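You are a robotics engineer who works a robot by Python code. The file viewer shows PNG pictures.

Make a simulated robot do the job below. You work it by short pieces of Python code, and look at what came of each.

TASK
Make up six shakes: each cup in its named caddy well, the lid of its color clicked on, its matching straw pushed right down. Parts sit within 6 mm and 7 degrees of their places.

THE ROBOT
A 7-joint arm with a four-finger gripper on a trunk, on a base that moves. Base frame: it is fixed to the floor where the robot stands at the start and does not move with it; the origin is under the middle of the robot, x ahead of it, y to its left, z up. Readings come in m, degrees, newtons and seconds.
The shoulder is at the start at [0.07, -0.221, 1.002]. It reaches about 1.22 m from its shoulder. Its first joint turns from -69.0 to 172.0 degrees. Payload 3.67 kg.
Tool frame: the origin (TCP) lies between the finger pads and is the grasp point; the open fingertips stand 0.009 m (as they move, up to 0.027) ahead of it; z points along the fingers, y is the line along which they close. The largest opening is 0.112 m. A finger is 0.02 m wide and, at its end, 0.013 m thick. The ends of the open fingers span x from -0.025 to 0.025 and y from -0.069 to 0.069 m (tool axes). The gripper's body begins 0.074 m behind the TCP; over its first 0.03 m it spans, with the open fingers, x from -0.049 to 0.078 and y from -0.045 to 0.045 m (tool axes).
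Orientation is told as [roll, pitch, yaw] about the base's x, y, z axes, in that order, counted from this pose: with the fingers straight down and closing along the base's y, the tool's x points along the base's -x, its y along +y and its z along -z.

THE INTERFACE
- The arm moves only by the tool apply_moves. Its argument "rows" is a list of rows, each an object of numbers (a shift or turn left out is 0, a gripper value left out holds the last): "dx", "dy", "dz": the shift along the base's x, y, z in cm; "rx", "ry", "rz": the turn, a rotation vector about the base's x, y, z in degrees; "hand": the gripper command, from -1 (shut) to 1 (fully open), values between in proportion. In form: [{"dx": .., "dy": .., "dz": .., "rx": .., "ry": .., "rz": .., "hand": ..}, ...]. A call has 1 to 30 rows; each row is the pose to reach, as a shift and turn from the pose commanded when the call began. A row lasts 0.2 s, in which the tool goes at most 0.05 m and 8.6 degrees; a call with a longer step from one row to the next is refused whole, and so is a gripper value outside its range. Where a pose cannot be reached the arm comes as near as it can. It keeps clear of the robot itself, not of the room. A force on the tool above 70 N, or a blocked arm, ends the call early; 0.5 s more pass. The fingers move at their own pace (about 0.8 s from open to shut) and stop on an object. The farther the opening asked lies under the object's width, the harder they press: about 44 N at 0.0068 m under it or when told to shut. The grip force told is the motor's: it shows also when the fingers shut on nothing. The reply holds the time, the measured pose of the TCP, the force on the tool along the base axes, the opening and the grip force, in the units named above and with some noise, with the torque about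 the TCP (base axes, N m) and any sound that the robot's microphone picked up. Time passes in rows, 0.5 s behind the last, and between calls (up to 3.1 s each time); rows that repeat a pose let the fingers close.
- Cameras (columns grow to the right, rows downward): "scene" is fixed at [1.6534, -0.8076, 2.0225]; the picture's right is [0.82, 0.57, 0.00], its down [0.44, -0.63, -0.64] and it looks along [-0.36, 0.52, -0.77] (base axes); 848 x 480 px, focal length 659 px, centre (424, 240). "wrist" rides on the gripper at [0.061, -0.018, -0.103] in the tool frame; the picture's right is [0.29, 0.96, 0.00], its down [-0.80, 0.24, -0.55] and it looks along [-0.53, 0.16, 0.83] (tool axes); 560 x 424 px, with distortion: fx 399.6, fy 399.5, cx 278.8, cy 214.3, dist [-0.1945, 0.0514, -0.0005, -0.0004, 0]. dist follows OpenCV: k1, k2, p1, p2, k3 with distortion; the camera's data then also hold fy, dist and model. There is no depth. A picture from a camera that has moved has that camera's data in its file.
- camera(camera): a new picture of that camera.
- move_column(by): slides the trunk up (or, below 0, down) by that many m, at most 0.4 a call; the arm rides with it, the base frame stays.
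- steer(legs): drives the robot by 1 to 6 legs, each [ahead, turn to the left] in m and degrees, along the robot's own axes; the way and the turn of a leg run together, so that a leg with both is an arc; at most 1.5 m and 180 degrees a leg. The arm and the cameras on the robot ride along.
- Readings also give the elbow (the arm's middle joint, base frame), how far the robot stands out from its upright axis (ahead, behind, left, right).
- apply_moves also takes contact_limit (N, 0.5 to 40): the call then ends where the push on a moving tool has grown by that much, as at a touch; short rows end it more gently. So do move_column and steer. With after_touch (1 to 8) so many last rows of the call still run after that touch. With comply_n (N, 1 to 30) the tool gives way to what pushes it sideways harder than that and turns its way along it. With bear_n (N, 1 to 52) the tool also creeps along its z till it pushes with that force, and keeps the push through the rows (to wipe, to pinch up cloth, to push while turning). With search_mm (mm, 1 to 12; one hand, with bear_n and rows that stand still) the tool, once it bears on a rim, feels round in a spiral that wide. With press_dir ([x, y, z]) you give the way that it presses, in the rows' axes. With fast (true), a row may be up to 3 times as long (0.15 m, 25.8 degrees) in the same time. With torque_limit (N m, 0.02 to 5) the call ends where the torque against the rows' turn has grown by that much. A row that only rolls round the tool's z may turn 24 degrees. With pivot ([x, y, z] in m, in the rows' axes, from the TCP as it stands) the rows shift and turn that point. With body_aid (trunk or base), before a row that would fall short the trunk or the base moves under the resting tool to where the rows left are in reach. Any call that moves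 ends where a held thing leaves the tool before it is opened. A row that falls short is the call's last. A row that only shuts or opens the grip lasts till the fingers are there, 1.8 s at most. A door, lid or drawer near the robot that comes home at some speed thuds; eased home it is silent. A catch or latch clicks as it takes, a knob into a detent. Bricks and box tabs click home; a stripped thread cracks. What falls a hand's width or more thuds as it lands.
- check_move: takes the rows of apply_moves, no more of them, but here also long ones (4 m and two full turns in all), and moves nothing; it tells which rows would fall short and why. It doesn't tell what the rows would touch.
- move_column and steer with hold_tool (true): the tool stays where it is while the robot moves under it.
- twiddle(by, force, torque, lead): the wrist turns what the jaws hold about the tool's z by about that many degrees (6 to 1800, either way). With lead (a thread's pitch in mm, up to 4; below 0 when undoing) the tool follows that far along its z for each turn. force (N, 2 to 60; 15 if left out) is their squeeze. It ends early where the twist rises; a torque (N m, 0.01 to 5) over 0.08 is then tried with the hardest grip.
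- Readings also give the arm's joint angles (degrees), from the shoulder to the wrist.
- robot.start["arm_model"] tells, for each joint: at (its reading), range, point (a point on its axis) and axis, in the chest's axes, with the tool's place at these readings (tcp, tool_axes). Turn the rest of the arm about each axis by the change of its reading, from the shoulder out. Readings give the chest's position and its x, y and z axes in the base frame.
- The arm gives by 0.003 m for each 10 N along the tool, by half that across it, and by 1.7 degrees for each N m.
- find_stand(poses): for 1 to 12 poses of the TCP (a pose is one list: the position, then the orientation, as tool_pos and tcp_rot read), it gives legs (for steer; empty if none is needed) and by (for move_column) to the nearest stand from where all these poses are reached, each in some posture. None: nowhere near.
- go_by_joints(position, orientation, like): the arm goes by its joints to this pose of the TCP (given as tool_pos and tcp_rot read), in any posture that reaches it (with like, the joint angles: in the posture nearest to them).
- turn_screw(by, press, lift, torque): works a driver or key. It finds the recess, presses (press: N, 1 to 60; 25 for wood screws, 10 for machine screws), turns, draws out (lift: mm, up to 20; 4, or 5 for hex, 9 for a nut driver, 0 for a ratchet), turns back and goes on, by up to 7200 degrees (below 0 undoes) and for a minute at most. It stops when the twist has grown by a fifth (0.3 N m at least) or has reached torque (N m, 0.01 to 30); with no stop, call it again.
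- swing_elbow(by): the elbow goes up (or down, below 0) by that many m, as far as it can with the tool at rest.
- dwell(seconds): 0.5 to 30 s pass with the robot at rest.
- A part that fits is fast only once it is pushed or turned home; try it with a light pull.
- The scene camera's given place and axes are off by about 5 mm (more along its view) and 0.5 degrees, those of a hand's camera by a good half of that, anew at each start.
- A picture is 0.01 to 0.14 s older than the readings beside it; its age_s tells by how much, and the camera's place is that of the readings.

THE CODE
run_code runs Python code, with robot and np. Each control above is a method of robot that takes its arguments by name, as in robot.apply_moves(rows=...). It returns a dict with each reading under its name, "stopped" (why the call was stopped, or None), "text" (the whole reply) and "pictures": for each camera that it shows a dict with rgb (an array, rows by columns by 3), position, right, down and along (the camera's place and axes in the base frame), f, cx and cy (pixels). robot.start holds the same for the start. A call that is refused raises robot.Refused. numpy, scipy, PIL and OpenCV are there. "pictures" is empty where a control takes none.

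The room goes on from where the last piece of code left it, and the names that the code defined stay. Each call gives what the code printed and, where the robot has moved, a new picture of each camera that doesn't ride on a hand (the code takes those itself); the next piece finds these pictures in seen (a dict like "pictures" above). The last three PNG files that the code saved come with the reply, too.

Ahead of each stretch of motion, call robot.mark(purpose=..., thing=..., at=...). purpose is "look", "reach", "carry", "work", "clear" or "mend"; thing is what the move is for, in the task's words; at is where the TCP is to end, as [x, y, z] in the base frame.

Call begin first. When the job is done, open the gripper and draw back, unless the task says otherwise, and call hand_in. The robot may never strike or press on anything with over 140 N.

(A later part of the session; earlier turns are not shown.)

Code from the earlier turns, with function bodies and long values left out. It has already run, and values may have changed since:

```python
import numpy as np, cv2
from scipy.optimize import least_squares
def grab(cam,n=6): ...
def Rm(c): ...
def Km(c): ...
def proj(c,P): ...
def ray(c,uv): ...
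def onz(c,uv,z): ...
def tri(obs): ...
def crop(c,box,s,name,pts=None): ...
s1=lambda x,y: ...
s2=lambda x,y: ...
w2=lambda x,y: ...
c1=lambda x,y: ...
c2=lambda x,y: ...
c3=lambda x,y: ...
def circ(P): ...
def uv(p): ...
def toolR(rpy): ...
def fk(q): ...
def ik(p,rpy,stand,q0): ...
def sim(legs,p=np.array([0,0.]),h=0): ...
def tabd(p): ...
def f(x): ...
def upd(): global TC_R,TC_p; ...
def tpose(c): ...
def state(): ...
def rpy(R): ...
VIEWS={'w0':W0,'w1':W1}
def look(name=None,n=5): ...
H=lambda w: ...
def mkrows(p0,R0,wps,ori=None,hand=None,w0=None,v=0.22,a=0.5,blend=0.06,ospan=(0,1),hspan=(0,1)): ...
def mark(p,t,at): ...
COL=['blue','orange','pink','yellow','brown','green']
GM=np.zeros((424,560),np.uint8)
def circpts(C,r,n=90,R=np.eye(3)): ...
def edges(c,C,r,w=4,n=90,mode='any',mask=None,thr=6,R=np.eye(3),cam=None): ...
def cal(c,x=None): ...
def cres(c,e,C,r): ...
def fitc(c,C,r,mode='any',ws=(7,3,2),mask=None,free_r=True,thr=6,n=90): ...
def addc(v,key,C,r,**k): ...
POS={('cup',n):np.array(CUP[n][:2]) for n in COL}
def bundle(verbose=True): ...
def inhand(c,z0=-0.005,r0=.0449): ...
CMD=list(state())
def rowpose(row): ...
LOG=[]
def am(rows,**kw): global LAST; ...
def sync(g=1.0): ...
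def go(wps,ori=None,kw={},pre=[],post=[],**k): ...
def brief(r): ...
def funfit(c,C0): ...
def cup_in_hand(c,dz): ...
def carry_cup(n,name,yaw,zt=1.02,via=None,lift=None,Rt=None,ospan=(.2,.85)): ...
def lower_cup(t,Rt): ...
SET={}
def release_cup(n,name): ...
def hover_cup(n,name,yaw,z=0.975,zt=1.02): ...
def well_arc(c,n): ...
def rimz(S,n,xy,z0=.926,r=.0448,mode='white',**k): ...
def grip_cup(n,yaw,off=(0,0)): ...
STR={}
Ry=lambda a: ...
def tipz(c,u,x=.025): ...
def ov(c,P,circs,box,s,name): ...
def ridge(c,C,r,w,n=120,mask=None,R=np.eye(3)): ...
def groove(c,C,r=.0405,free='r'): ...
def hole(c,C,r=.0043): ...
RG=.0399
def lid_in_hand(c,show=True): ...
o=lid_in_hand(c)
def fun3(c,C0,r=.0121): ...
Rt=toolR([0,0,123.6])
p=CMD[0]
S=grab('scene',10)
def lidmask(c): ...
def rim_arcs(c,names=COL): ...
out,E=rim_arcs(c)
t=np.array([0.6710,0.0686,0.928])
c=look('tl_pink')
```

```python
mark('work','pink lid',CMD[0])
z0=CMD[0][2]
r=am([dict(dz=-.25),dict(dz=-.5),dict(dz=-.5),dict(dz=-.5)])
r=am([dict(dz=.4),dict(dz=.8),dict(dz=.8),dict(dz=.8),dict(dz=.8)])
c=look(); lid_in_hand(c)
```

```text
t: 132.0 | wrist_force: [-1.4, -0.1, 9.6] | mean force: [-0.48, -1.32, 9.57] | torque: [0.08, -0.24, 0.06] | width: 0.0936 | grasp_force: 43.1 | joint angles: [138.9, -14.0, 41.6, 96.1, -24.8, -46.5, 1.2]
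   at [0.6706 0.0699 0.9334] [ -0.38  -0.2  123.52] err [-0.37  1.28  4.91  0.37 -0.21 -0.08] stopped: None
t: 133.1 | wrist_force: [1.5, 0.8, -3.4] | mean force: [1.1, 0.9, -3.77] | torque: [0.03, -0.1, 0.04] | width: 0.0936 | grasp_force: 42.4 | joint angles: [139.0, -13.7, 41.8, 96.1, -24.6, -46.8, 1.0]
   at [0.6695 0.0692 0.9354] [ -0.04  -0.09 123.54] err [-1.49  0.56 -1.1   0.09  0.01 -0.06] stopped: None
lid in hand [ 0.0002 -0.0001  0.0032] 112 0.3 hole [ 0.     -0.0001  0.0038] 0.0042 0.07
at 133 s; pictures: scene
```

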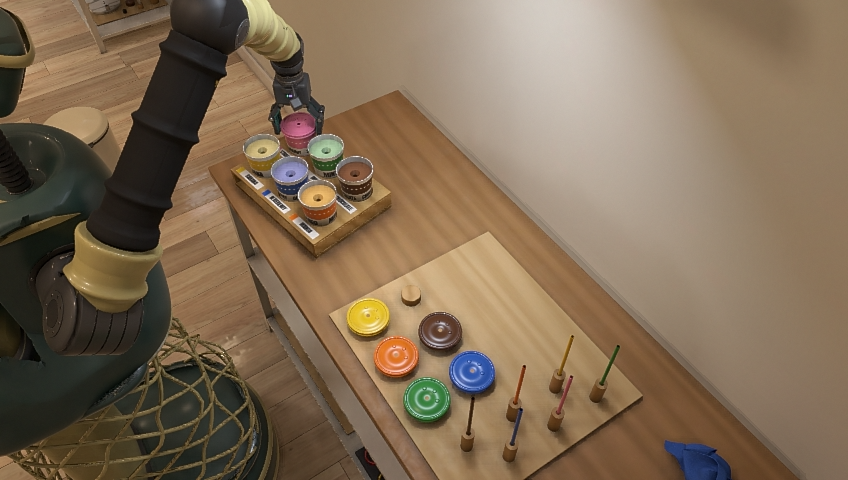

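```python
LS={}
def release_lid(n,pre=[]):
    mark('clear',n+' lid',[CMD[0][0],CMD[0][1],1.0])
    am(pre+[dict(pre[-1] if pre else {},hand=H(.106))])
    c=look('pl_'+n); o=lid_in_hand(c); p,R=tpose(c); LS[n]=p+R@o; print('lid set at',LS[n])
def fetch_lid(n,yaw=113):
    t=POS['lid',n]; p=CMD[0].copy()
    mark('reach',n+' lid',np.r_[t,.8335])
    go([[p[0],p[1],0.995],[max(p[0]+.06,1.0),t[1]+(p[1]-t[1])*(t[0]-max(p[0]+.06,1.0))/(t[0]-p[0]),0.995],[t[0],t[1],0.94],[t[0],t[1],0.88]],[0,0,yaw],v=0.24,a=0.5,blend=[0.035,0.06,0.04],ospan=(.15,.8))
    c=look('al_'+n); Ch,rh,e1,sd=hole(c,np.r_[t,.8287]); Cg,rg,e2,sd2=groove(c,np.r_[Ch[:2],.8293]); print('hole',Ch,round(rh,4),round(sd,2),'groove',Cg,round(rg,4),round(sd2,2),'scene',t)
    crop(c,(0,0,560,424),1.5,'c.png',np.vstack([e1,e2]))
    assert np.linalg.norm(Cg[:2]-t)<.004 and np.linalg.norm(Cg[:2]-Ch[:2])<.001
    t=np.r_[Cg[:2]-0.3*LOG[-1][1][:2]/1000,0.8335]
    r=go([t+[0,0,.025],t],[0,0,yaw],v=0.08,a=0.3,blend=0.02,post=[dict(hand=H(.085))]*3)
    assert r['grasp_force']>25 and r['width']>.09
def carry_lid(n,yaw=123.6):
    o=lid_in_hand(look('gl_'+n)); Rt=toolR([0,0,yaw]); t=np.r_[SET[n][:2],0.930]-Rt@o; p=CMD[0].copy()
    mark('carry',n+' lid',t)
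    f=(p[0]-1.02)/(p[0]-t[0]); mid=p+(t-p)*f
    go([[p[0],p[1],0.91],[mid[0],mid[1],0.995],[t[0],t[1],0.995],[t[0],t[1],0.967]],Rt,v=0.22,a=0.45,blend=[0.04,0.05,0.025],ospan=(.2,.8))
    c=look('hl_'+n); o=lid_in_hand(c); out,E=rim_arcs(c)
    crop(c,(0,0,560,424),2,'a.png',np.vstack([proj(cal(c),circpts(SET[k]+[0,0,.0133],.0443)) for k in COL]))
    return t,Rt
release_lid('pink',[dict(dz=-.35),dict(dz=-.35)])
fetch_lid('yellow')
t,Rt=carry_lid('yellow')
```

```text
t: 134.0 | wrist_force: [-1.0, -0.7, 0.2] | mean force: [0.39, -0.35, -0.28] | torque: [0.0, 0.02, -0.02] | width: 0.1062 | grasp_force: 0.0 | joint angles: [138.8, -13.9, 41.7, 96.1, -24.6, -46.6, 1.0]
   at [0.6698 0.0683 0.9341] [  0.08  -0.04 123.46] err [-1.17 -0.27  1.19 -0.01  0.09 -0.14] stopped: None
lid in hand [ 0.0006 -0.0004  0.0035] 115 0.19 hole [ 0.0004 -0.0003  0.0041] 0.0041 0.08
lid set at [0.6704 0.068  0.9307]
t: 137.8 | wrist_force: [-0.4, -0.3, -0.5] | torque: [0.02, 0.0, 0.02] | width: 0.1062 | grasp_force: 0.1 | joint angles: [153.9, 22.7, 1.0, 133.5, -49.3, -27.7, -10.2]
   at [ 1.1197 -0.2381  0.8819] [  0.09  -0.08 113.04] err [ 0.6  -2.49  1.89  0.04  0.11  0.04] stopped: None
hole [ 1.1206 -0.235   0.8287] 0.0042 0.06 groove [ 1.1207 -0.235   0.8293] 0.0398 0.13 scene [ 1.1191 -0.2356]
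t: 140.2 | wrist_force: [-0.4, -0.2, 3.9] | mean force: [-0.66, -0.27, 3.25] | torque: [0.0, 0.01, 0.01] | width: 0.0938 | grasp_force: 42.8 | joint angles: [147.8, 19.7, -0.5, 132.9, -51.5, -20.8, -8.1]
   at [ 1.1203 -0.2359  0.8344] [  0.08  -0.1  113.07] err [-0.26 -1.61  0.91  0.06  0.12  0.07] stopped: None
lid in hand [-0.0011 -0.0001  0.0061] 113 0.2 hole [-0.0013 -0.0001  0.0067] 0.0042 0.07
t: 143.9 | wrist_force: [-0.2, -0.3, -0.4] | torque: [0.02, 0.04, 0.03] | width: 0.0938 | grasp_force: 42.6 | joint angles: [149.2, -11.2, 46.8, 111.0, -22.4, -41.9, 6.0]
   at [ 0.6482 -0.0431  0.9682] [  0.14  -0.21 123.59] err [ 0.22  0.43  1.23  0.09  0.23 -0.01] stopped: None
lid in hand [-0.0011 -0.0001  0.0061] 118 0.27 hole [-0.0013 -0.0001  0.0067] 0.0042 0.07
pink shift [-4.12  3.75] tool [-5.4   1.35] 22 0.2
yellow shift [-2.51 -4.69] tool [2.51 4.69] 14 0.35
at 144 s; pictures: scene, c.png, a.png
```

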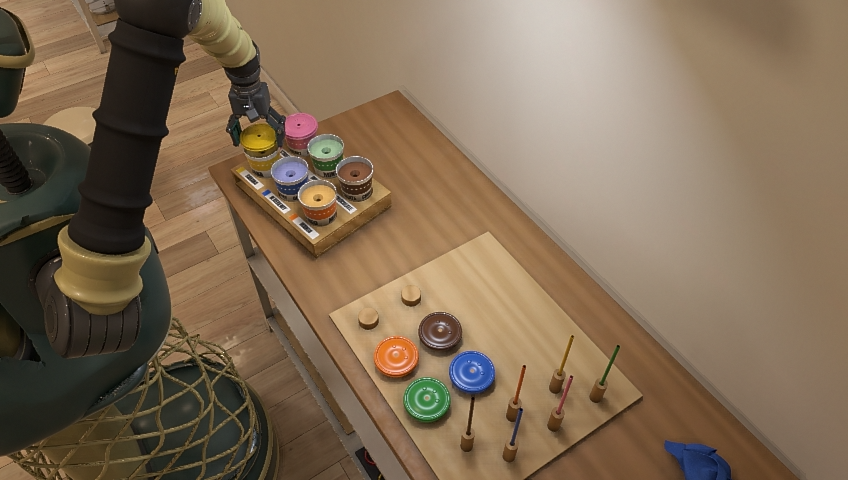

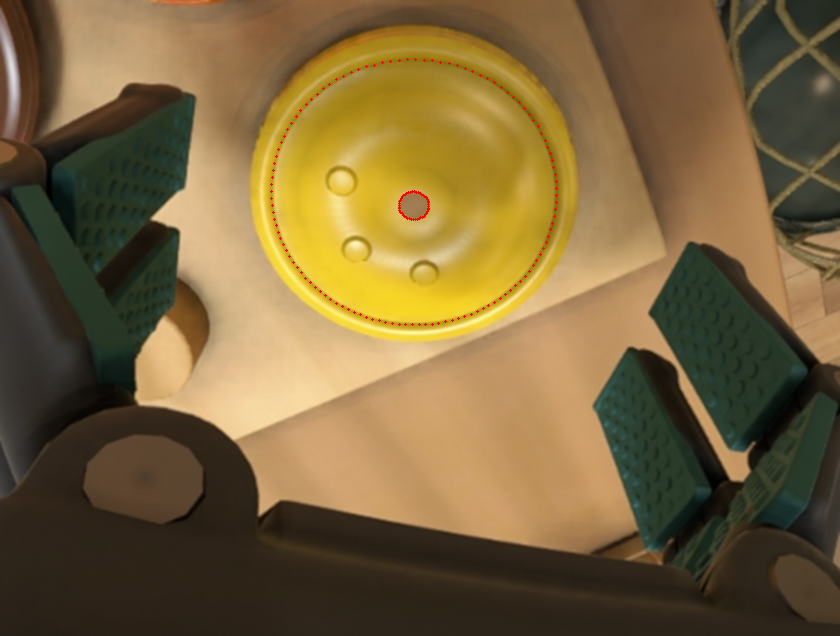

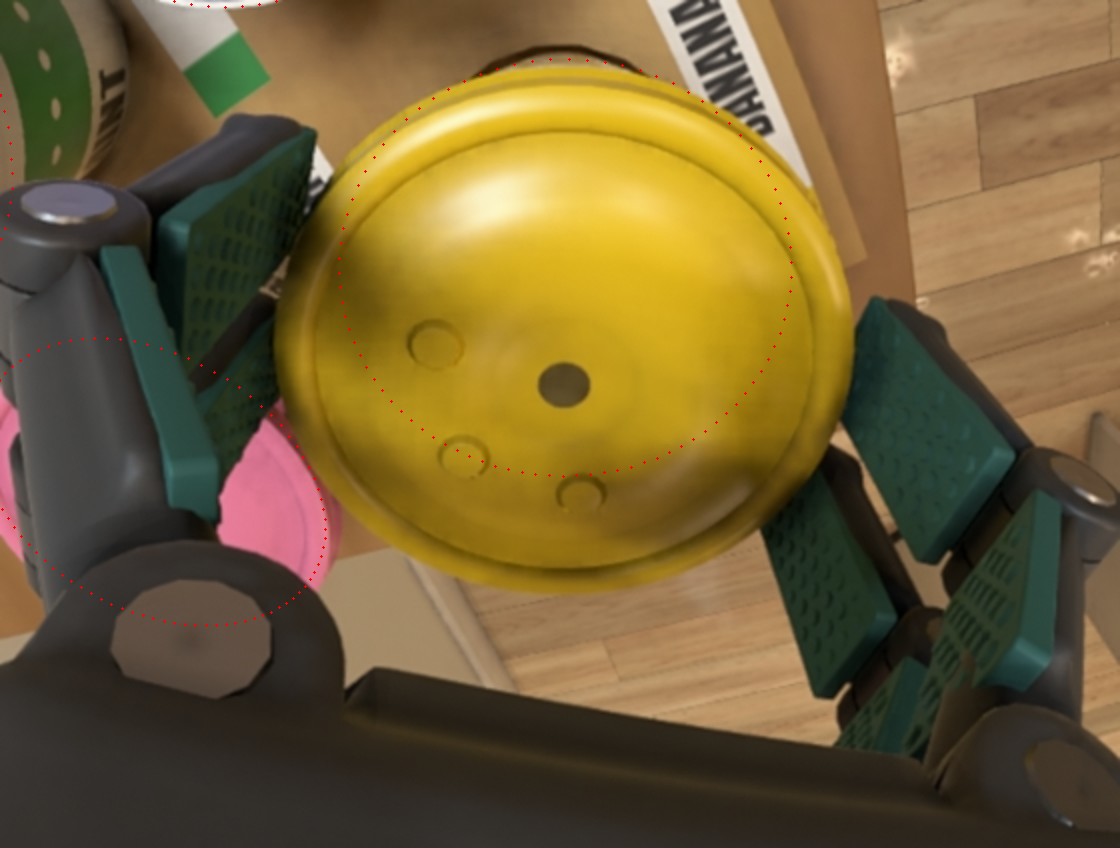

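```python
def press_lid(n,t,Rt):
    mark('work',n+' lid',t)
    r=go([t-[0,0,.008]],Rt,v=0.04,a=0.3,kw=dict(contact_limit=10))
    c=look('tl_'+n); o=lid_in_hand(c); p,R=tpose(c); print('lid at',p+R@o,'cup',SET[n])
    return 'snap' in r['text']
ok=press_lid('yellow',t,Rt); print(ok)
if ok:
    release_lid('yellow'); fetch_lid('brown'); t,Rt=carry_lid('brown')
```

```text
t: 146.2 | wrist_force: [0.5, -0.8, 0.4] | torque: [0.0, -0.03, 0.01] | width: 0.0938 | grasp_force: 42.9 | joint angles: [147.6, -13.2, 45.4, 111.5, -23.0, -38.6, 6.4] | heard: snap | stopped in row 6: the force on the tool changed by as much as was asked; the commanded pose now lies on the row's line, as far along as the tool got
   at [ 0.6479 -0.0443  0.9347] [  0.14  -0.25 123.7 ] err [-0.1  -0.8   0.    0.13  0.25  0.1 ] stopped: stopped in row 6: the force on the tool changed by as much as was asked; the commanded pose now lies on the row's line, as far along as the tool got
lid in hand [-0.0011 -0.0001  0.006 ] 116 0.25 hole [-0.0013 -0.0001  0.0066] 0.0041 0.08
lid at [ 0.6473 -0.0433  0.9286] cup [ 0.6474 -0.0425  0.9143]
True
t: 146.8 | wrist_force: [-0.3, -0.2, -0.2] | mean force: [-0.16, -0.25, 0.39] | torque: [-0.03, 0.01, 0.02] | width: 0.1066 | grasp_force: 0.0 | joint angles: [147.6, -13.2, 45.4, 111.5, -23.0, -38.6, 6.4]
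   at [ 0.648  -0.0442  0.9346] [  0.16  -0.24 123.71] err [ 0.08 -0.73 -0.1   0.11  0.26  0.11] stopped: None
lid in hand [-0.0011  0.0001  0.0058] 119 0.25 hole [-0.0013  0.0001  0.0064] 0.0041 0.07
lid set at [ 0.6473 -0.0434  0.9288]
t: 150.8 | wrist_force: [0.1, 0.2, 0.1] | torque: [0.0, 0.04, 0.0] | width: 0.1066 | grasp_force: 0.1 | joint angles: [148.8, 33.9, 0.9, 114.8, -47.8, -40.4, -24.7]
   at [ 1.266  -0.1775  0.8824] [  0.35  -0.16 113.12] err [-0.51  0.63  2.35  0.01  0.38  0.12] stopped: None
hole [ 1.2665 -0.1751  0.8287] 0.0043 0.08 groove [ 1.2664 -0.175   0.8293] 0.04 0.15 scene [ 1.2665 -0.1782]
t: 153.0 | wrist_force: [0.8, 0.3, 0.2] | mean force: [0.04, 0.16, 0.73] | torque: [0.05, -0.02, 0.01] | width: 0.0937 | grasp_force: 35.5 | joint angles: [143.8, 33.1, 0.7, 114.3, -49.6, -35.7, -23.3]
   at [ 1.2654 -0.1767  0.8344] [  0.26  -0.22 113.06] err [-1.18 -1.53  0.89  0.1   0.33  0.06] stopped: None
lid in hand [0.001  0.0001 0.0022] 65 0.29 hole [ 0.0017 -0.0008  0.0028] 0.0041 0.08
t: 156.4 | wrist_force: [0.2, -0.1, -0.6] | torque: [0.04, -0.02, 0.04] | width: 0.0937 | grasp_force: 35.7 | joint angles: [142.7, 4.0, 32.4, 106.5, -30.6, -46.3, -10.0]
   at [0.8834 0.0283 0.9698] [  0.03  -0.37 123.64] err [-1.28  1.13  2.77  0.29  0.23  0.04] stopped: None
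lid in hand [ 0.0001 -0.0002  0.0054] 95 0.37 hole [-0.0001 -0.0002  0.006 ] 0.0042 0.08
orange shift [-2.24 -1.16] tool [-0.28  2.5 ] 69 0.23
brown shift [-1.11  1.03] tool [-1.47  0.36] 40 0.33
green shift [-4.48  4.35] tool [-6.1   1.32] 35 0.21
at 156 s; pictures: scene, c.png, a.png
```

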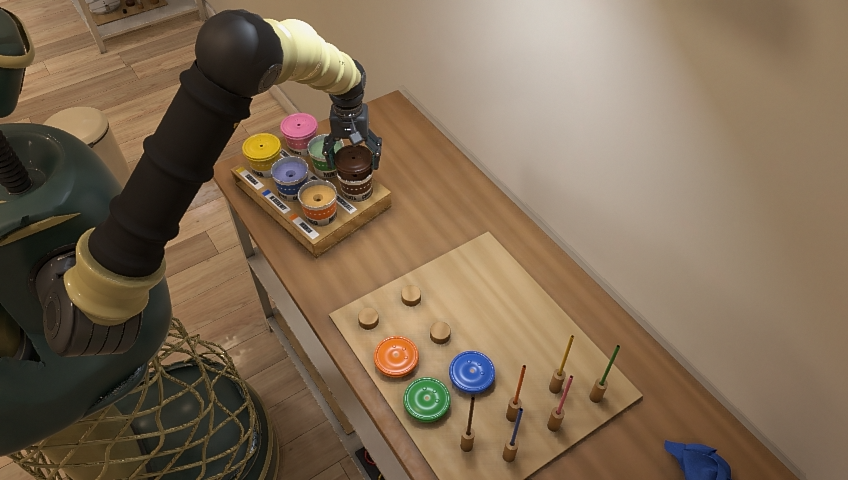

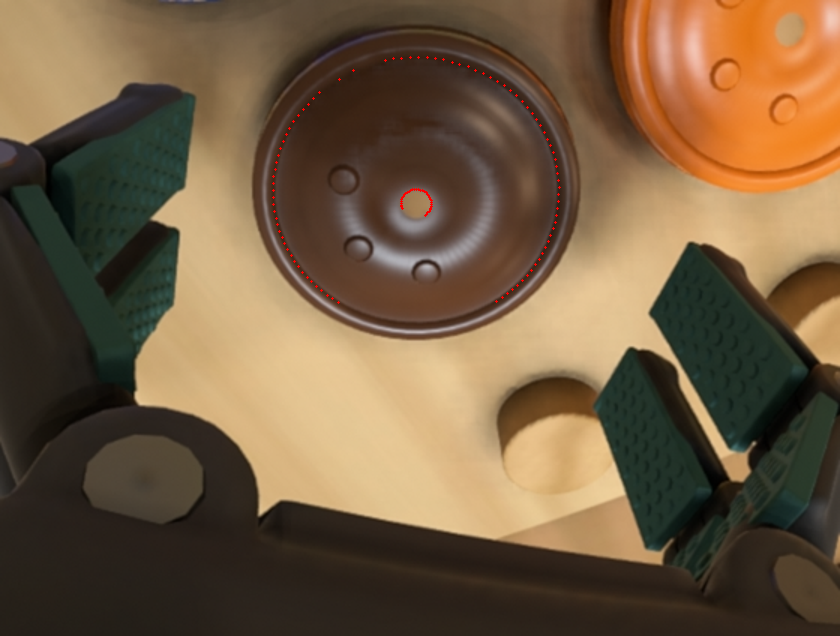

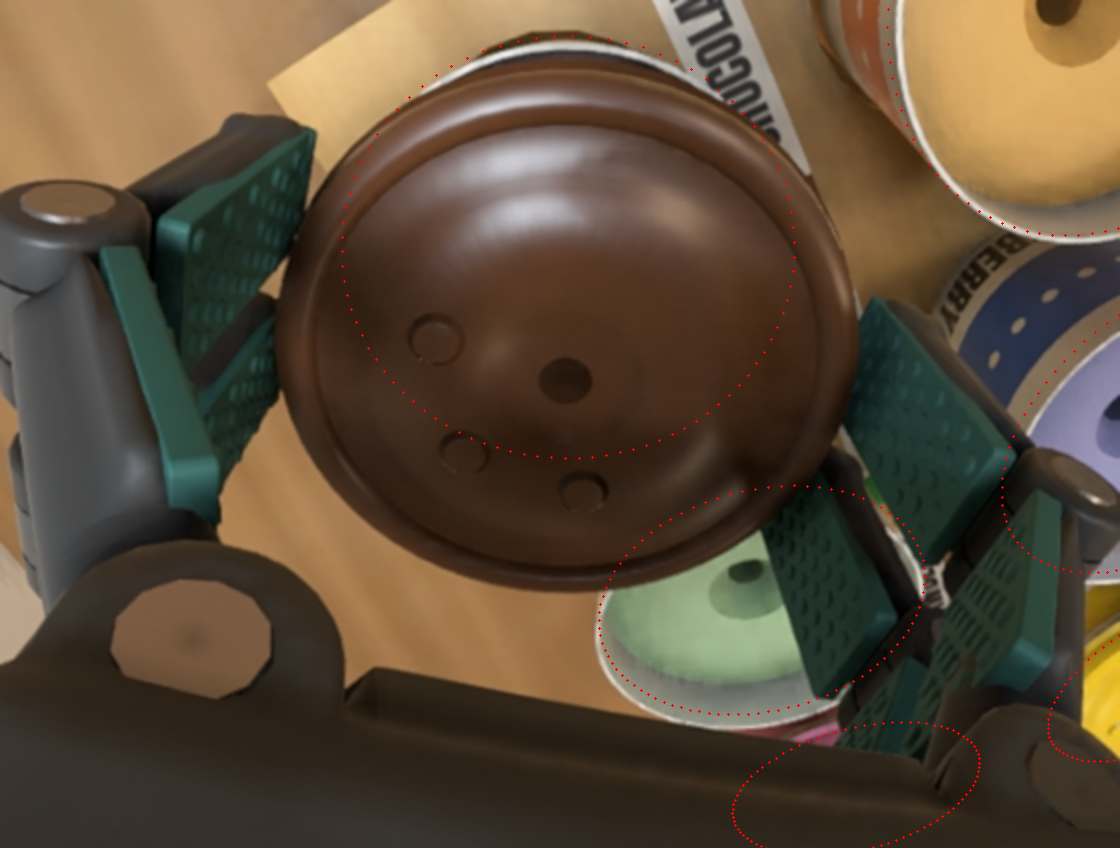

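```python
o=lid_in_hand(VIEWS['hl_brown']); t=np.r_[(SET['brown'][:2]+POS['well','brown'])/2,0.930]-Rt@o
ok=press_lid('brown',t,Rt); print(ok)
if ok:
    release_lid('brown'); fetch_lid('orange'); t,Rt=carry_lid('orange')
```

```text
lid in hand [ 0.0001 -0.0002  0.0054] 95 0.37 hole [-0.0001 -0.0002  0.006 ] 0.0042 0.08
t: 158.8 | wrist_force: [1.8, 0.5, 1.4] | torque: [0.15, -0.23, 0.02] | width: 0.0937 | grasp_force: 36.1 | joint angles: [141.0, 2.4, 30.9, 107.3, -31.6, -42.7, -9.3] | heard: snap | stopped in row 6: the force on the tool changed by as much as was asked; the commanded pose now lies on the row's line, as far along as the tool got
   at [0.8841 0.0247 0.9362] [ -0.49  -0.3  123.63] err [-1.08 -0.99  0.    0.52 -0.24  0.03] stopped: stopped in row 6: the force on the tool changed by as much as was asked; the commanded pose now lies on the row's line, as far along as the tool got
lid in hand [ 0.     -0.0002  0.0055] 110 0.3 hole [-0.0002 -0.0002  0.0061] 0.0041 0.06
lid at [0.8843 0.0248 0.9307] cup [0.8851 0.0263 0.9141]
True
t: 159.3 | wrist_force: [-0.6, -0.5, 0.7] | mean force: [0.46, -0.09, 0.34] | torque: [0.01, 0.0, -0.02] | width: 0.1056 | grasp_force: 0.0 | joint angles: [140.8, 2.6, 31.1, 107.3, -31.4, -43.0, -9.5]
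   at [0.8841 0.0248 0.9354] [ -0.04  -0.26 123.76] err [-1.1  -0.82 -0.82  0.24  0.11  0.16] stopped: None
lid in hand [-0.0001 -0.0006  0.0054] 116 0.25 hole [-0.0004 -0.0005  0.006 ] 0.0041 0.08
lid set at [0.8845 0.0253 0.93  ]
t: 162.7 | wrist_force: [0.5, 0.6, 0.1] | torque: [-0.04, 0.01, -0.04] | width: 0.1056 | grasp_force: 0.1 | joint angles: [158.0, 32.9, -9.0, 128.9, -53.2, -33.0, -20.7]
   at [ 1.2235 -0.2792  0.8791] [  0.26  -0.11 112.93] err [-2.15 -0.45 -0.94 -0.    0.28 -0.07] stopped: None
hole [ 1.2251 -0.2769  0.8287] 0.0042 0.06 groove [ 1.2252 -0.277   0.8293] 0.04 0.11 scene [ 1.2256 -0.2788]
t: 165.4 | wrist_force: [-0.6, 0.0, 0.3] | mean force: [-0.15, 0.07, 0.21] | torque: [-0.01, 0.0, 0.01] | width: 0.0934 | grasp_force: 42.8 | joint angles: [151.6, 31.4, -9.4, 128.4, -55.6, -26.7, -18.5]
   at [ 1.2234 -0.2767  0.8322] [  0.1   -0.24 112.96] err [-2.42  0.21 -1.35  0.18  0.18 -0.04] stopped: None
lid in hand [0.0002 0.     0.0025] 104 0.41 hole [-0.     -0.0002  0.0031] 0.0042 0.1
t: 168.9 | wrist_force: [0.1, -0.1, -0.5] | torque: [0.01, 0.0, -0.02] | width: 0.0934 | grasp_force: 42.7 | joint angles: [150.9, 5.6, 32.2, 122.6, -31.3, -38.7, -4.8]
   at [ 0.862  -0.0878  0.9661] [  0.21  -0.25 123.54] err [-2.57 -2.44 -0.9   0.09  0.31 -0.06] stopped: None
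lid in hand [ 0.0002 -0.      0.0025] 104 0.46 hole [-0.     -0.0002  0.0031] 0.0042 0.11
blue shift [-4.83  0.53] tool [-3.11  3.73] 29 0.18
orange shift [-2.47 -1.15] tool [-0.41  2.7 ] 14 0.35
at 169 s; pictures: scene, c.png, a.png
```

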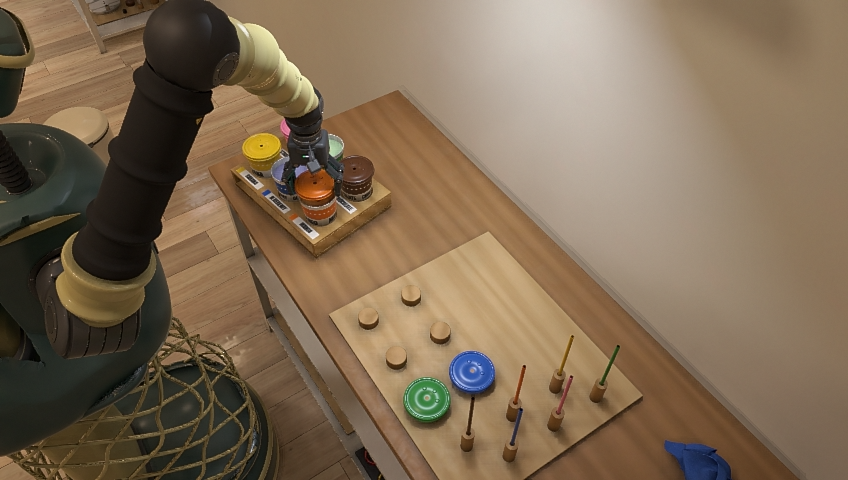

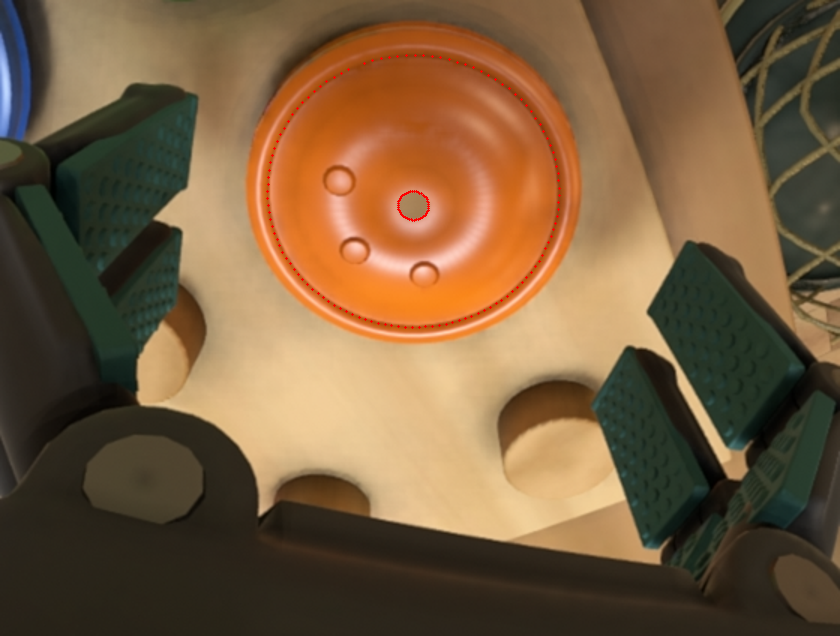

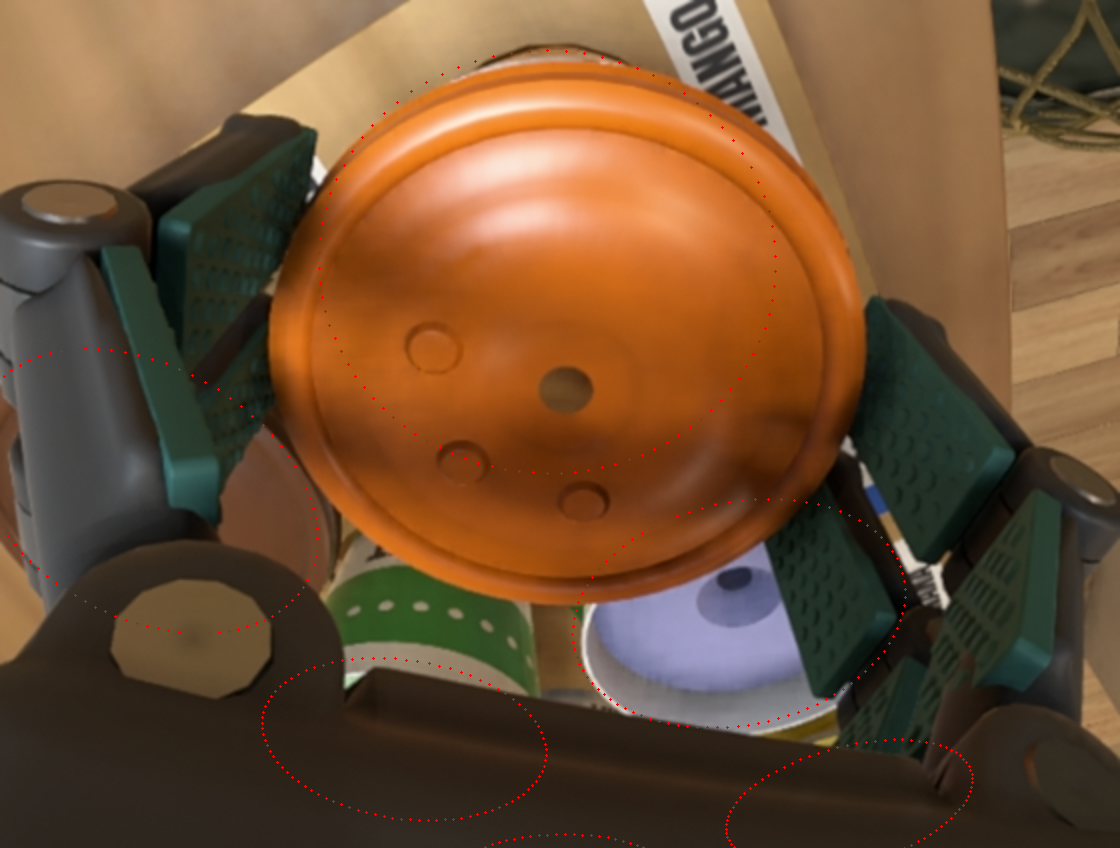

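```python
t=np.r_[(SET['orange'][:2]+POS['well','orange'])/2+[.0003,0],0.930]-Rt@lid_in_hand(VIEWS['hl_orange'])
ok=press_lid('orange',t,Rt); print(ok)
if ok:
    SET['blue'][:2]=[.7572,-.0640]
    release_lid('orange'); fetch_lid('blue'); t,Rt=carry_lid('blue')
```

```text
lid in hand [ 0.0002 -0.      0.0025] 104 0.46 hole [-0.     -0.0002  0.0031] 0.0042 0.11
t: 171.2 | wrist_force: [0.9, -0.2, 1.6] | torque: [0.06, -0.19, -0.02] | width: 0.0934 | grasp_force: 43.5 | joint angles: [149.0, 2.8, 30.4, 123.3, -32.7, -34.4, -3.7] | heard: snap | stopped in row 6: the force on the tool changed by as much as was asked; the commanded pose now lies on the row's line, as far along as the tool got
   at [ 0.8648 -0.0857  0.9322] [ -0.57  -0.14 123.53] err [ 0.47 -0.13  0.    0.43 -0.4  -0.07] stopped: stopped in row 6: the force on the tool changed by as much as was asked; the commanded pose now lies on the row's line, as far along as the tool got
lid in hand [ 0.0001 -0.0002  0.0025] 117 0.28 hole [-0.0001 -0.0002  0.0031] 0.0041 0.07
lid at [ 0.865  -0.0857  0.9296] cup [ 0.8646 -0.0856  0.9132]
True
t: 171.7 | wrist_force: [0.0, 0.0, 0.1] | mean force: [-0.15, 0.04, -0.3] | torque: [0.02, -0.05, -0.01] | width: 0.1061 | grasp_force: 0.1 | joint angles: [148.7, 3.2, 30.5, 123.2, -32.5, -34.6, -3.9]
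   at [ 0.8641 -0.0878  0.9323] [ -0.1   -0.13 123.55] err [-0.16 -2.23  0.13  0.17 -0.01 -0.05] stopped: None
lid in hand [-0.0001 -0.0007  0.0024] 120 0.23 hole [-0.0003 -0.0007  0.003 ] 0.0041 0.05
lid set at [ 0.8647 -0.0873  0.9299]
t: 175.4 | wrist_force: [0.3, 0.3, 0.7] | torque: [0.02, -0.02, -0.01] | width: 0.1061 | grasp_force: 0.0 | joint angles: [151.5, 41.8, -4.8, 108.0, -49.8, -45.3, -34.7]
   at [ 1.3717 -0.2207  0.8811] [ -0.05  -0.08 113.08] err [-1.7  -0.24  1.15  0.1  -0.01  0.08] stopped: None
hole [ 1.3731 -0.2177  0.8287] 0.0041 0.07 groove [ 1.373  -0.2179  0.8293] 0.04 0.14 scene [ 1.3734 -0.2205]
t: 177.9 | wrist_force: [0.9, 0.8, 0.3] | mean force: [0.03, -0.21, 0.08] | torque: [0.03, 0.04, 0.05] | width: 0.0936 | grasp_force: 43.2 | joint angles: [146.2, 41.7, -4.4, 107.3, -50.8, -40.9, -33.9]
   at [ 1.373  -0.218   0.8321] [ -0.07  -0.07 113.23] err [-0.55 -0.17 -1.38  0.09 -0.04  0.23] stopped: None
lid in hand [ 0.0006 -0.0002  0.004 ] 96 0.29 hole [ 0.0004 -0.      0.0046] 0.0042 0.12
t: 182.3 | wrist_force: [0.0, 0.2, 0.3] | torque: [0.02, 0.02, 0.02] | width: 0.0936 | grasp_force: 43.3 | joint angles: [150.4, -3.5, 39.7, 118.0, -25.8, -39.1, 0.6]
   at [ 0.7552 -0.0621  0.9677] [ -0.12  -0.38 123.53] err [-1.45  1.53  0.74  0.38  0.11 -0.07] stopped: None
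lid in hand [ 0.0005 -0.0002  0.004 ] 108 0.38 hole [ 0.0003 -0.      0.0046] 0.0042 0.09
blue shift [0.73 2.53] tool [-1.7 -2. ] 38 0.17
yellow shift [-3.97 20.61] tool [-19.37  -8.08] 11 0.32
green shift [-0.6   5.01] tool [-4.51 -2.26] 26 0.13
at 182 s; pictures: scene, c.png, a.png
```

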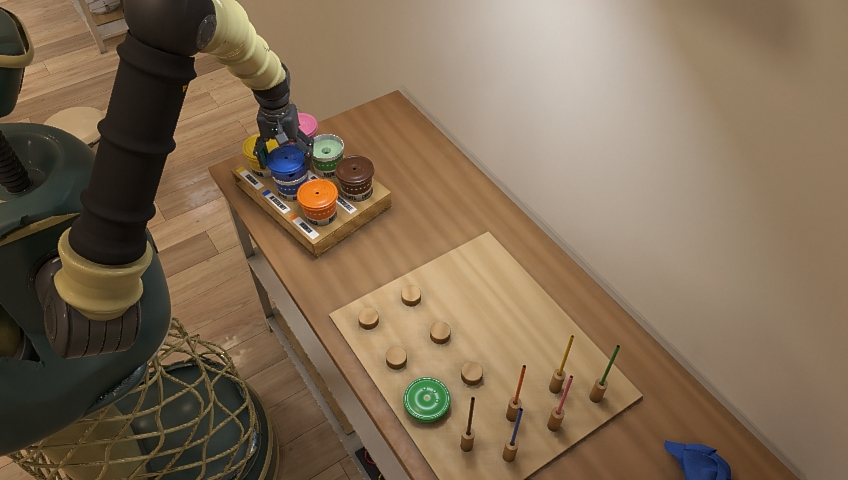

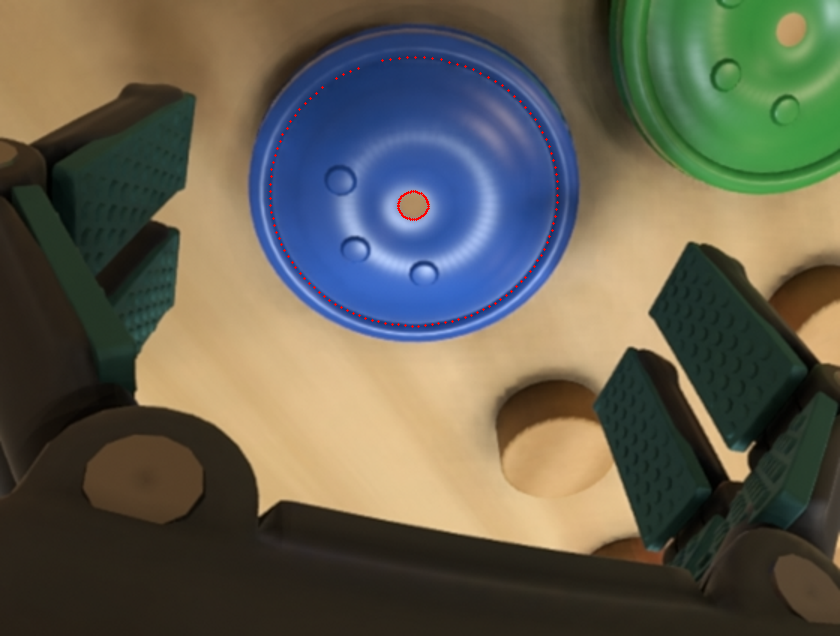

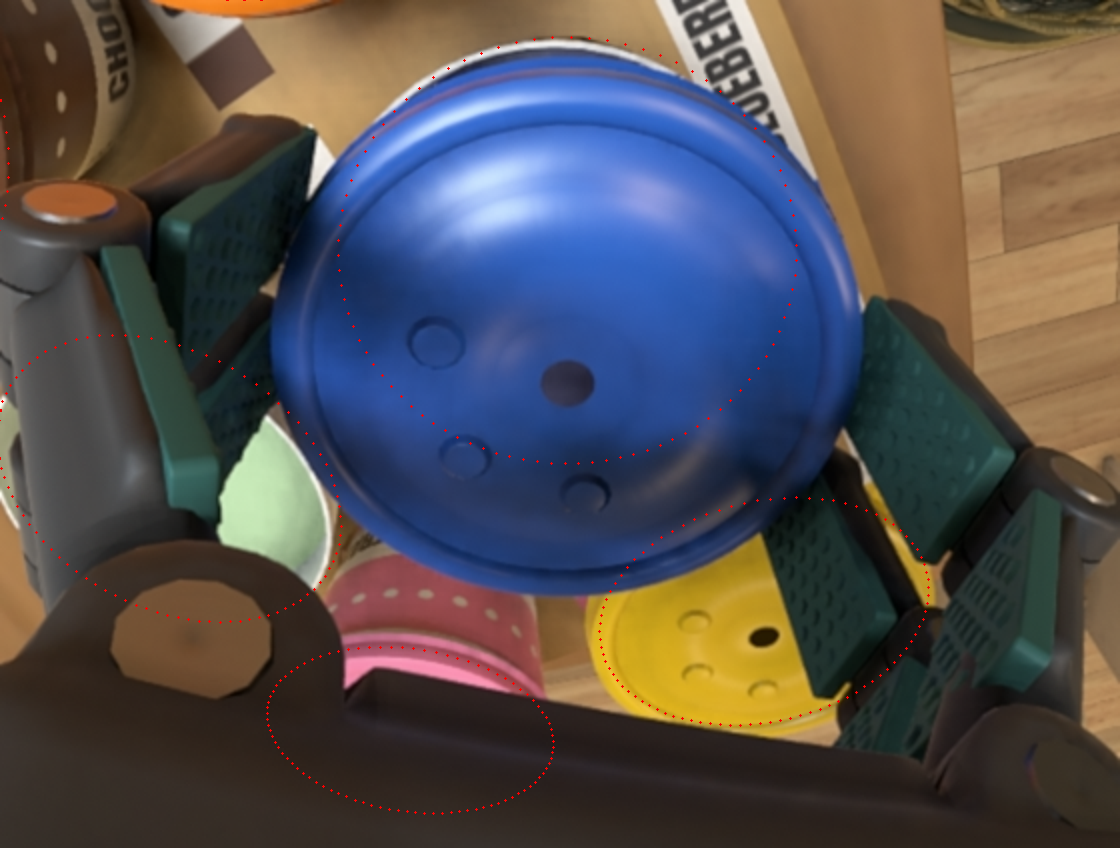

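```python
t[:2]+=[.0019,.0001]
mark('work','blue lid',t)
r=go([t+[0,0,.022],t-[0,0,.008]],Rt,v=0.04,a=0.3,blend=.006,kw=dict(contact_limit=10))
c=look('tl_blue'); o=lid_in_hand(c); p,R=tpose(c); print('lid at',p+R@o)
if 'snap' in r['text']:
    SET['green'][:2]=[.7772,.0472]
    release_lid('blue'); fetch_lid('green'); t,Rt=carry_lid('green')
```

```text
t: 184.6 | wrist_force: [-0.4, 0.5, 0.5] | torque: [-0.06, 0.14, -0.02] | width: 0.0936 | grasp_force: 43.4 | joint angles: [147.7, -4.8, 38.5, 118.6, -28.1, -35.6, 2.2] | heard: snap | stopped in row 6: the force on the tool changed by as much as was asked; the commanded pose now lies on the row's line, as far along as the tool got
   at [ 0.7592 -0.0633  0.9344] [ -0.05  -0.33 123.54] err [ 0.58  0.28  0.    0.3   0.14 -0.06] stopped: stopped in row 6: the force on the tool changed by as much as was asked; the commanded pose now lies on the row's line, as far along as the tool got
lid in hand [ 0.0005 -0.0001  0.0036] 115 0.28 hole [ 0.0004 -0.      0.0042] 0.0041 0.07
lid at [ 0.7596 -0.0636  0.9308]
t: 185.6 | wrist_force: [-0.7, -0.8, -0.5] | mean force: [0.32, 0.6, 0.72] | torque: [0.0, 0.03, 0.0] | width: 0.1065 | grasp_force: 0.1 | joint angles: [147.7, -4.8, 38.5, 118.6, -28.1, -35.6, 2.2]
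   at [ 0.7588 -0.0634  0.9343] [ -0.04  -0.28 123.54] err [ 0.22  0.1  -0.15  0.26  0.12 -0.06] stopped: None
lid in hand [ 0.0004 -0.0008  0.0036] 119 0.21 hole [ 0.0002 -0.0008  0.0042] 0.0041 0.08
lid set at [ 0.7597 -0.0633  0.9307]
t: 190.4 | wrist_force: [0.2, -0.4, 0.2] | torque: [-0.02, 0.06, -0.01] | width: 0.1065 | grasp_force: 0.1 | joint angles: [163.5, 42.9, -17.0, 121.2, -56.4, -40.6, -31.4]
   at [ 1.3315 -0.322   0.8785] [  0.01   0.04 113.15] err [-0.75  0.03 -1.47 -0.04 -0.01  0.15] stopped: None
hole [ 1.332  -0.3201  0.8287] 0.0041 0.05 groove [ 1.332  -0.3202  0.8293] 0.0399 0.12 scene [ 1.3323 -0.3221]
t: 192.7 | wrist_force: [-0.8, 0.1, 1.1] | mean force: [0.03, 0.03, 0.79] | torque: [0.0, -0.04, 0.02] | width: 0.0934 | grasp_force: 43.1 | joint angles: [157.8, 43.6, -16.0, 120.7, -59.5, -36.3, -28.7]
   at [ 1.3318 -0.3197  0.8337] [  0.05   0.06 113.05] err [-0.37  0.47  0.23 -0.07  0.02  0.05] stopped: None
lid in hand [0.0011 0.     0.0038] 100 0.42 hole [ 0.0009 -0.0002  0.0044] 0.0043 0.23
t: 197.1 | wrist_force: [-0.6, -0.4, 0.3] | torque: [0.01, -0.02, 0.01] | width: 0.0934 | grasp_force: 43.4 | joint angles: [141.5, -4.3, 38.3, 102.2, -27.3, -47.0, -3.9]
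   at [0.7745 0.0489 0.9669] [  0.07  -0.26 123.43] err [-2.07  0.79 -0.14  0.17  0.2  -0.17] stopped: None
lid in hand [ 0.0012 -0.0001  0.0034] 94 0.45 hole [ 0.0011 -0.0002  0.004 ] 0.0042 0.06
blue shift [-1.37  0.83] tool [-1.45  0.69] 28 0.39
pink shift [0.64 1.19] tool [-0.64 -1.19] 34 0.3
green shift [-0.95  0.81] tool [-1.2   0.35] 40 0.2
at 197 s; pictures: scene, c.png, a.png
```

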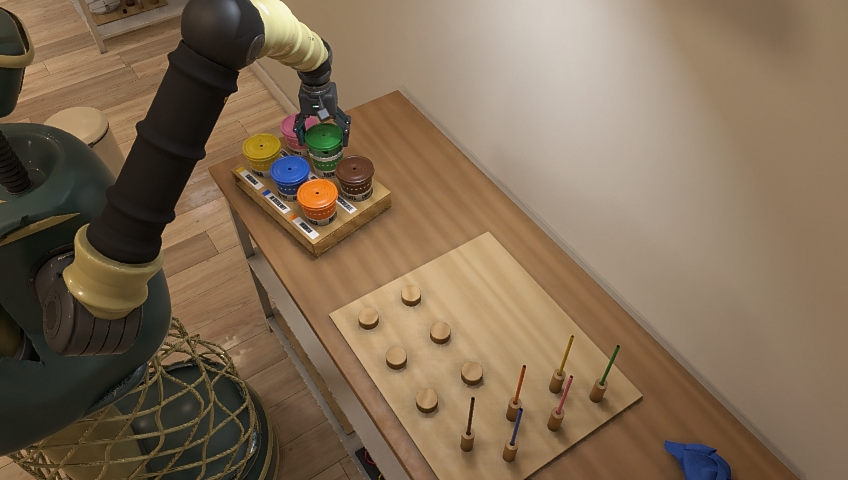

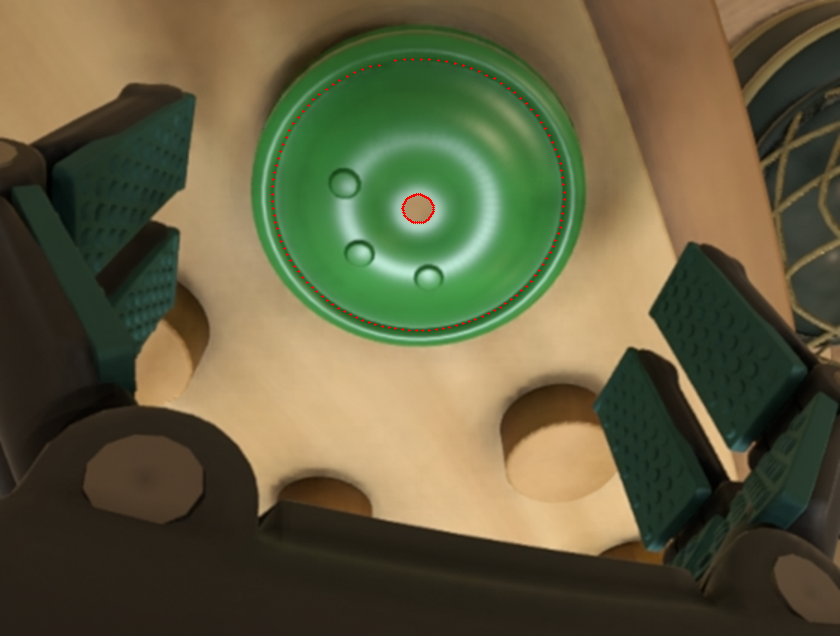

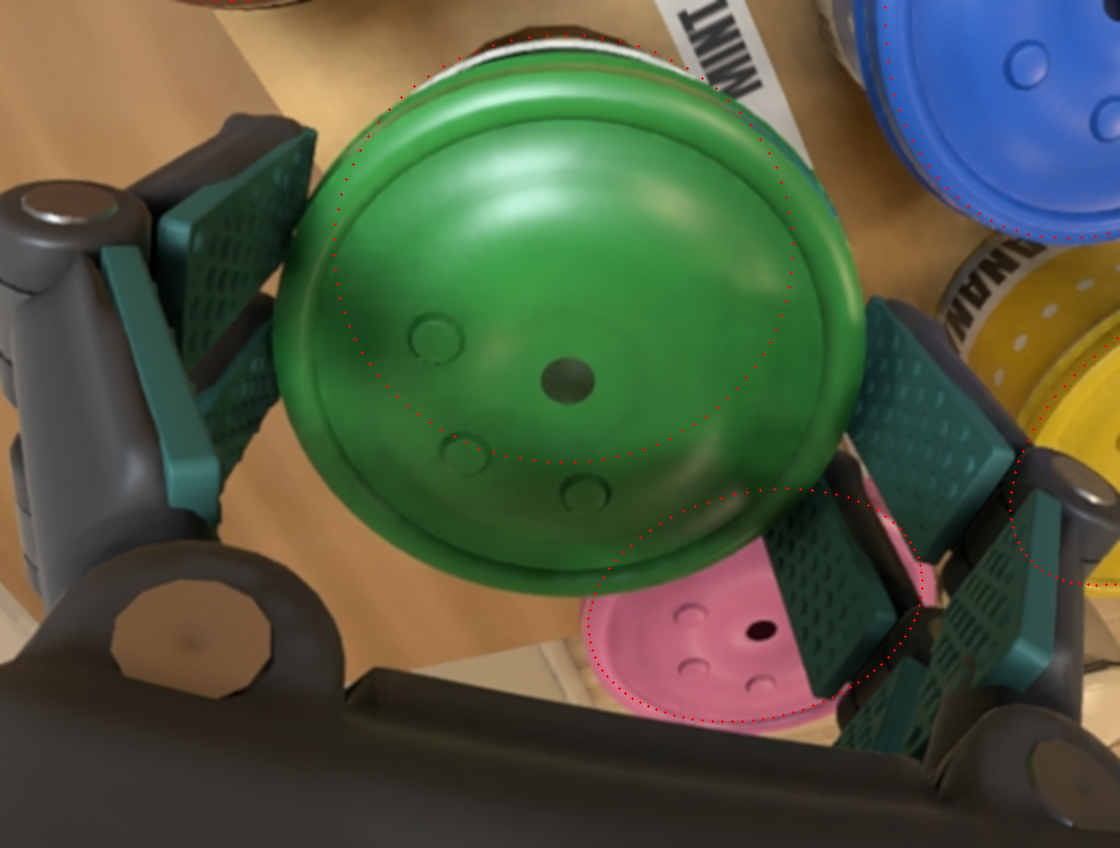

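```python
t[:2]+=[.0008,-.0004]
mark('work','green lid',t)
r=go([t+[0,0,.022],t-[0,0,.008]],Rt,v=0.04,a=0.3,blend=.006,kw=dict(contact_limit=10))
c=look('tl_green'); o=lid_in_hand(c); p,R=tpose(c); print('lid at',p+R@o)
assert 'snap' in r['text']
release_lid('green')
YS=118; RS=toolR([0,0,YS]); XO=np.array([.015,0,0]); ZG=0.995
def hover_straw(n,z0=1.06,w0=None,via=[]):
    t=np.r_[STR[n][:2]-[.0005,0],ZG]-RS@XO; p=CMD[0].copy()
    mark('reach',n+' straw',t)
    go([[p[0],p[1],z0]]+via+[[t[0],t[1],1.075],[t[0],t[1],1.045]],RS,hand=.03,w0=w0,v=0.24,a=0.5,blend=0.04,ospan=(.15,.8),hspan=(.2,.6))
    c=look('as_'+n); crop(c,(0,0,560,424),2,'c.png',proj(cal(c),[np.r_[STR[n][:2],z] for z in np.linspace(.861,STR[n][2],8)])); return t
t=hover_straw('pink',z0=1.03,w0=.106)
S2=grab('scene',10); crop(S2,(235,100,395,240),7,'b.png')
```

```text
t: 199.3 | wrist_force: [0.8, -0.9, 0.2] | torque: [-0.03, -0.27, -0.05] | width: 0.0934 | grasp_force: 43.6 | joint angles: [139.5, -5.5, 37.1, 102.8, -28.9, -44.2, -2.7] | heard: snap | stopped in row 6: the force on the tool changed by as much as was asked; the commanded pose now lies on the row's line, as far along as the tool got
   at [0.7767 0.0491 0.9342] [ -0.38  -0.14 123.44] err [-0.68  1.37  0.    0.33 -0.24 -0.16] stopped: stopped in row 6: the force on the tool changed by as much as was asked; the commanded pose now lies on the row's line, as far along as the tool got
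lid in hand [ 0.0012 -0.0001  0.0037] 115 0.4 hole [ 0.001  -0.0001  0.0043] 0.0042 0.08
lid at [0.7775 0.0482 0.9305]
t: 199.8 | wrist_force: [-0.5, -0.3, 0.4] | mean force: [0.1, -0.33, 0.15] | torque: [-0.01, 0.03, 0.03] | width: 0.1062 | grasp_force: 0.1 | joint angles: [139.3, -5.2, 37.3, 102.7, -28.7, -44.4, -2.9]
   at [0.7761 0.0499 0.9338] [  0.07  -0.11 123.39] err [-1.29  2.2  -0.4   0.05  0.12 -0.21] stopped: None
lid in hand [ 0.0013 -0.0002  0.004 ] 120 0.24 hole [ 0.0011 -0.0001  0.0046] 0.0042 0.08
lid set at [0.777  0.0489 0.9298]
t: 204.7 | wrist_force: [-0.4, -0.8, -0.4] | torque: [0.0, 0.01, 0.03] | width: 0.0299 | grasp_force: 0.1 | joint angles: [151.1, 49.0, 5.0, 78.2, -46.9, -72.8, -57.3]
   at [ 1.5552 -0.2074  1.045 ] [  0.2   -0.27 117.9 ] err [ 0.03 -0.64  0.01  0.14  0.3  -0.1 ] stopped: None
at 205 s; pictures: scene, c.png, b.png
```

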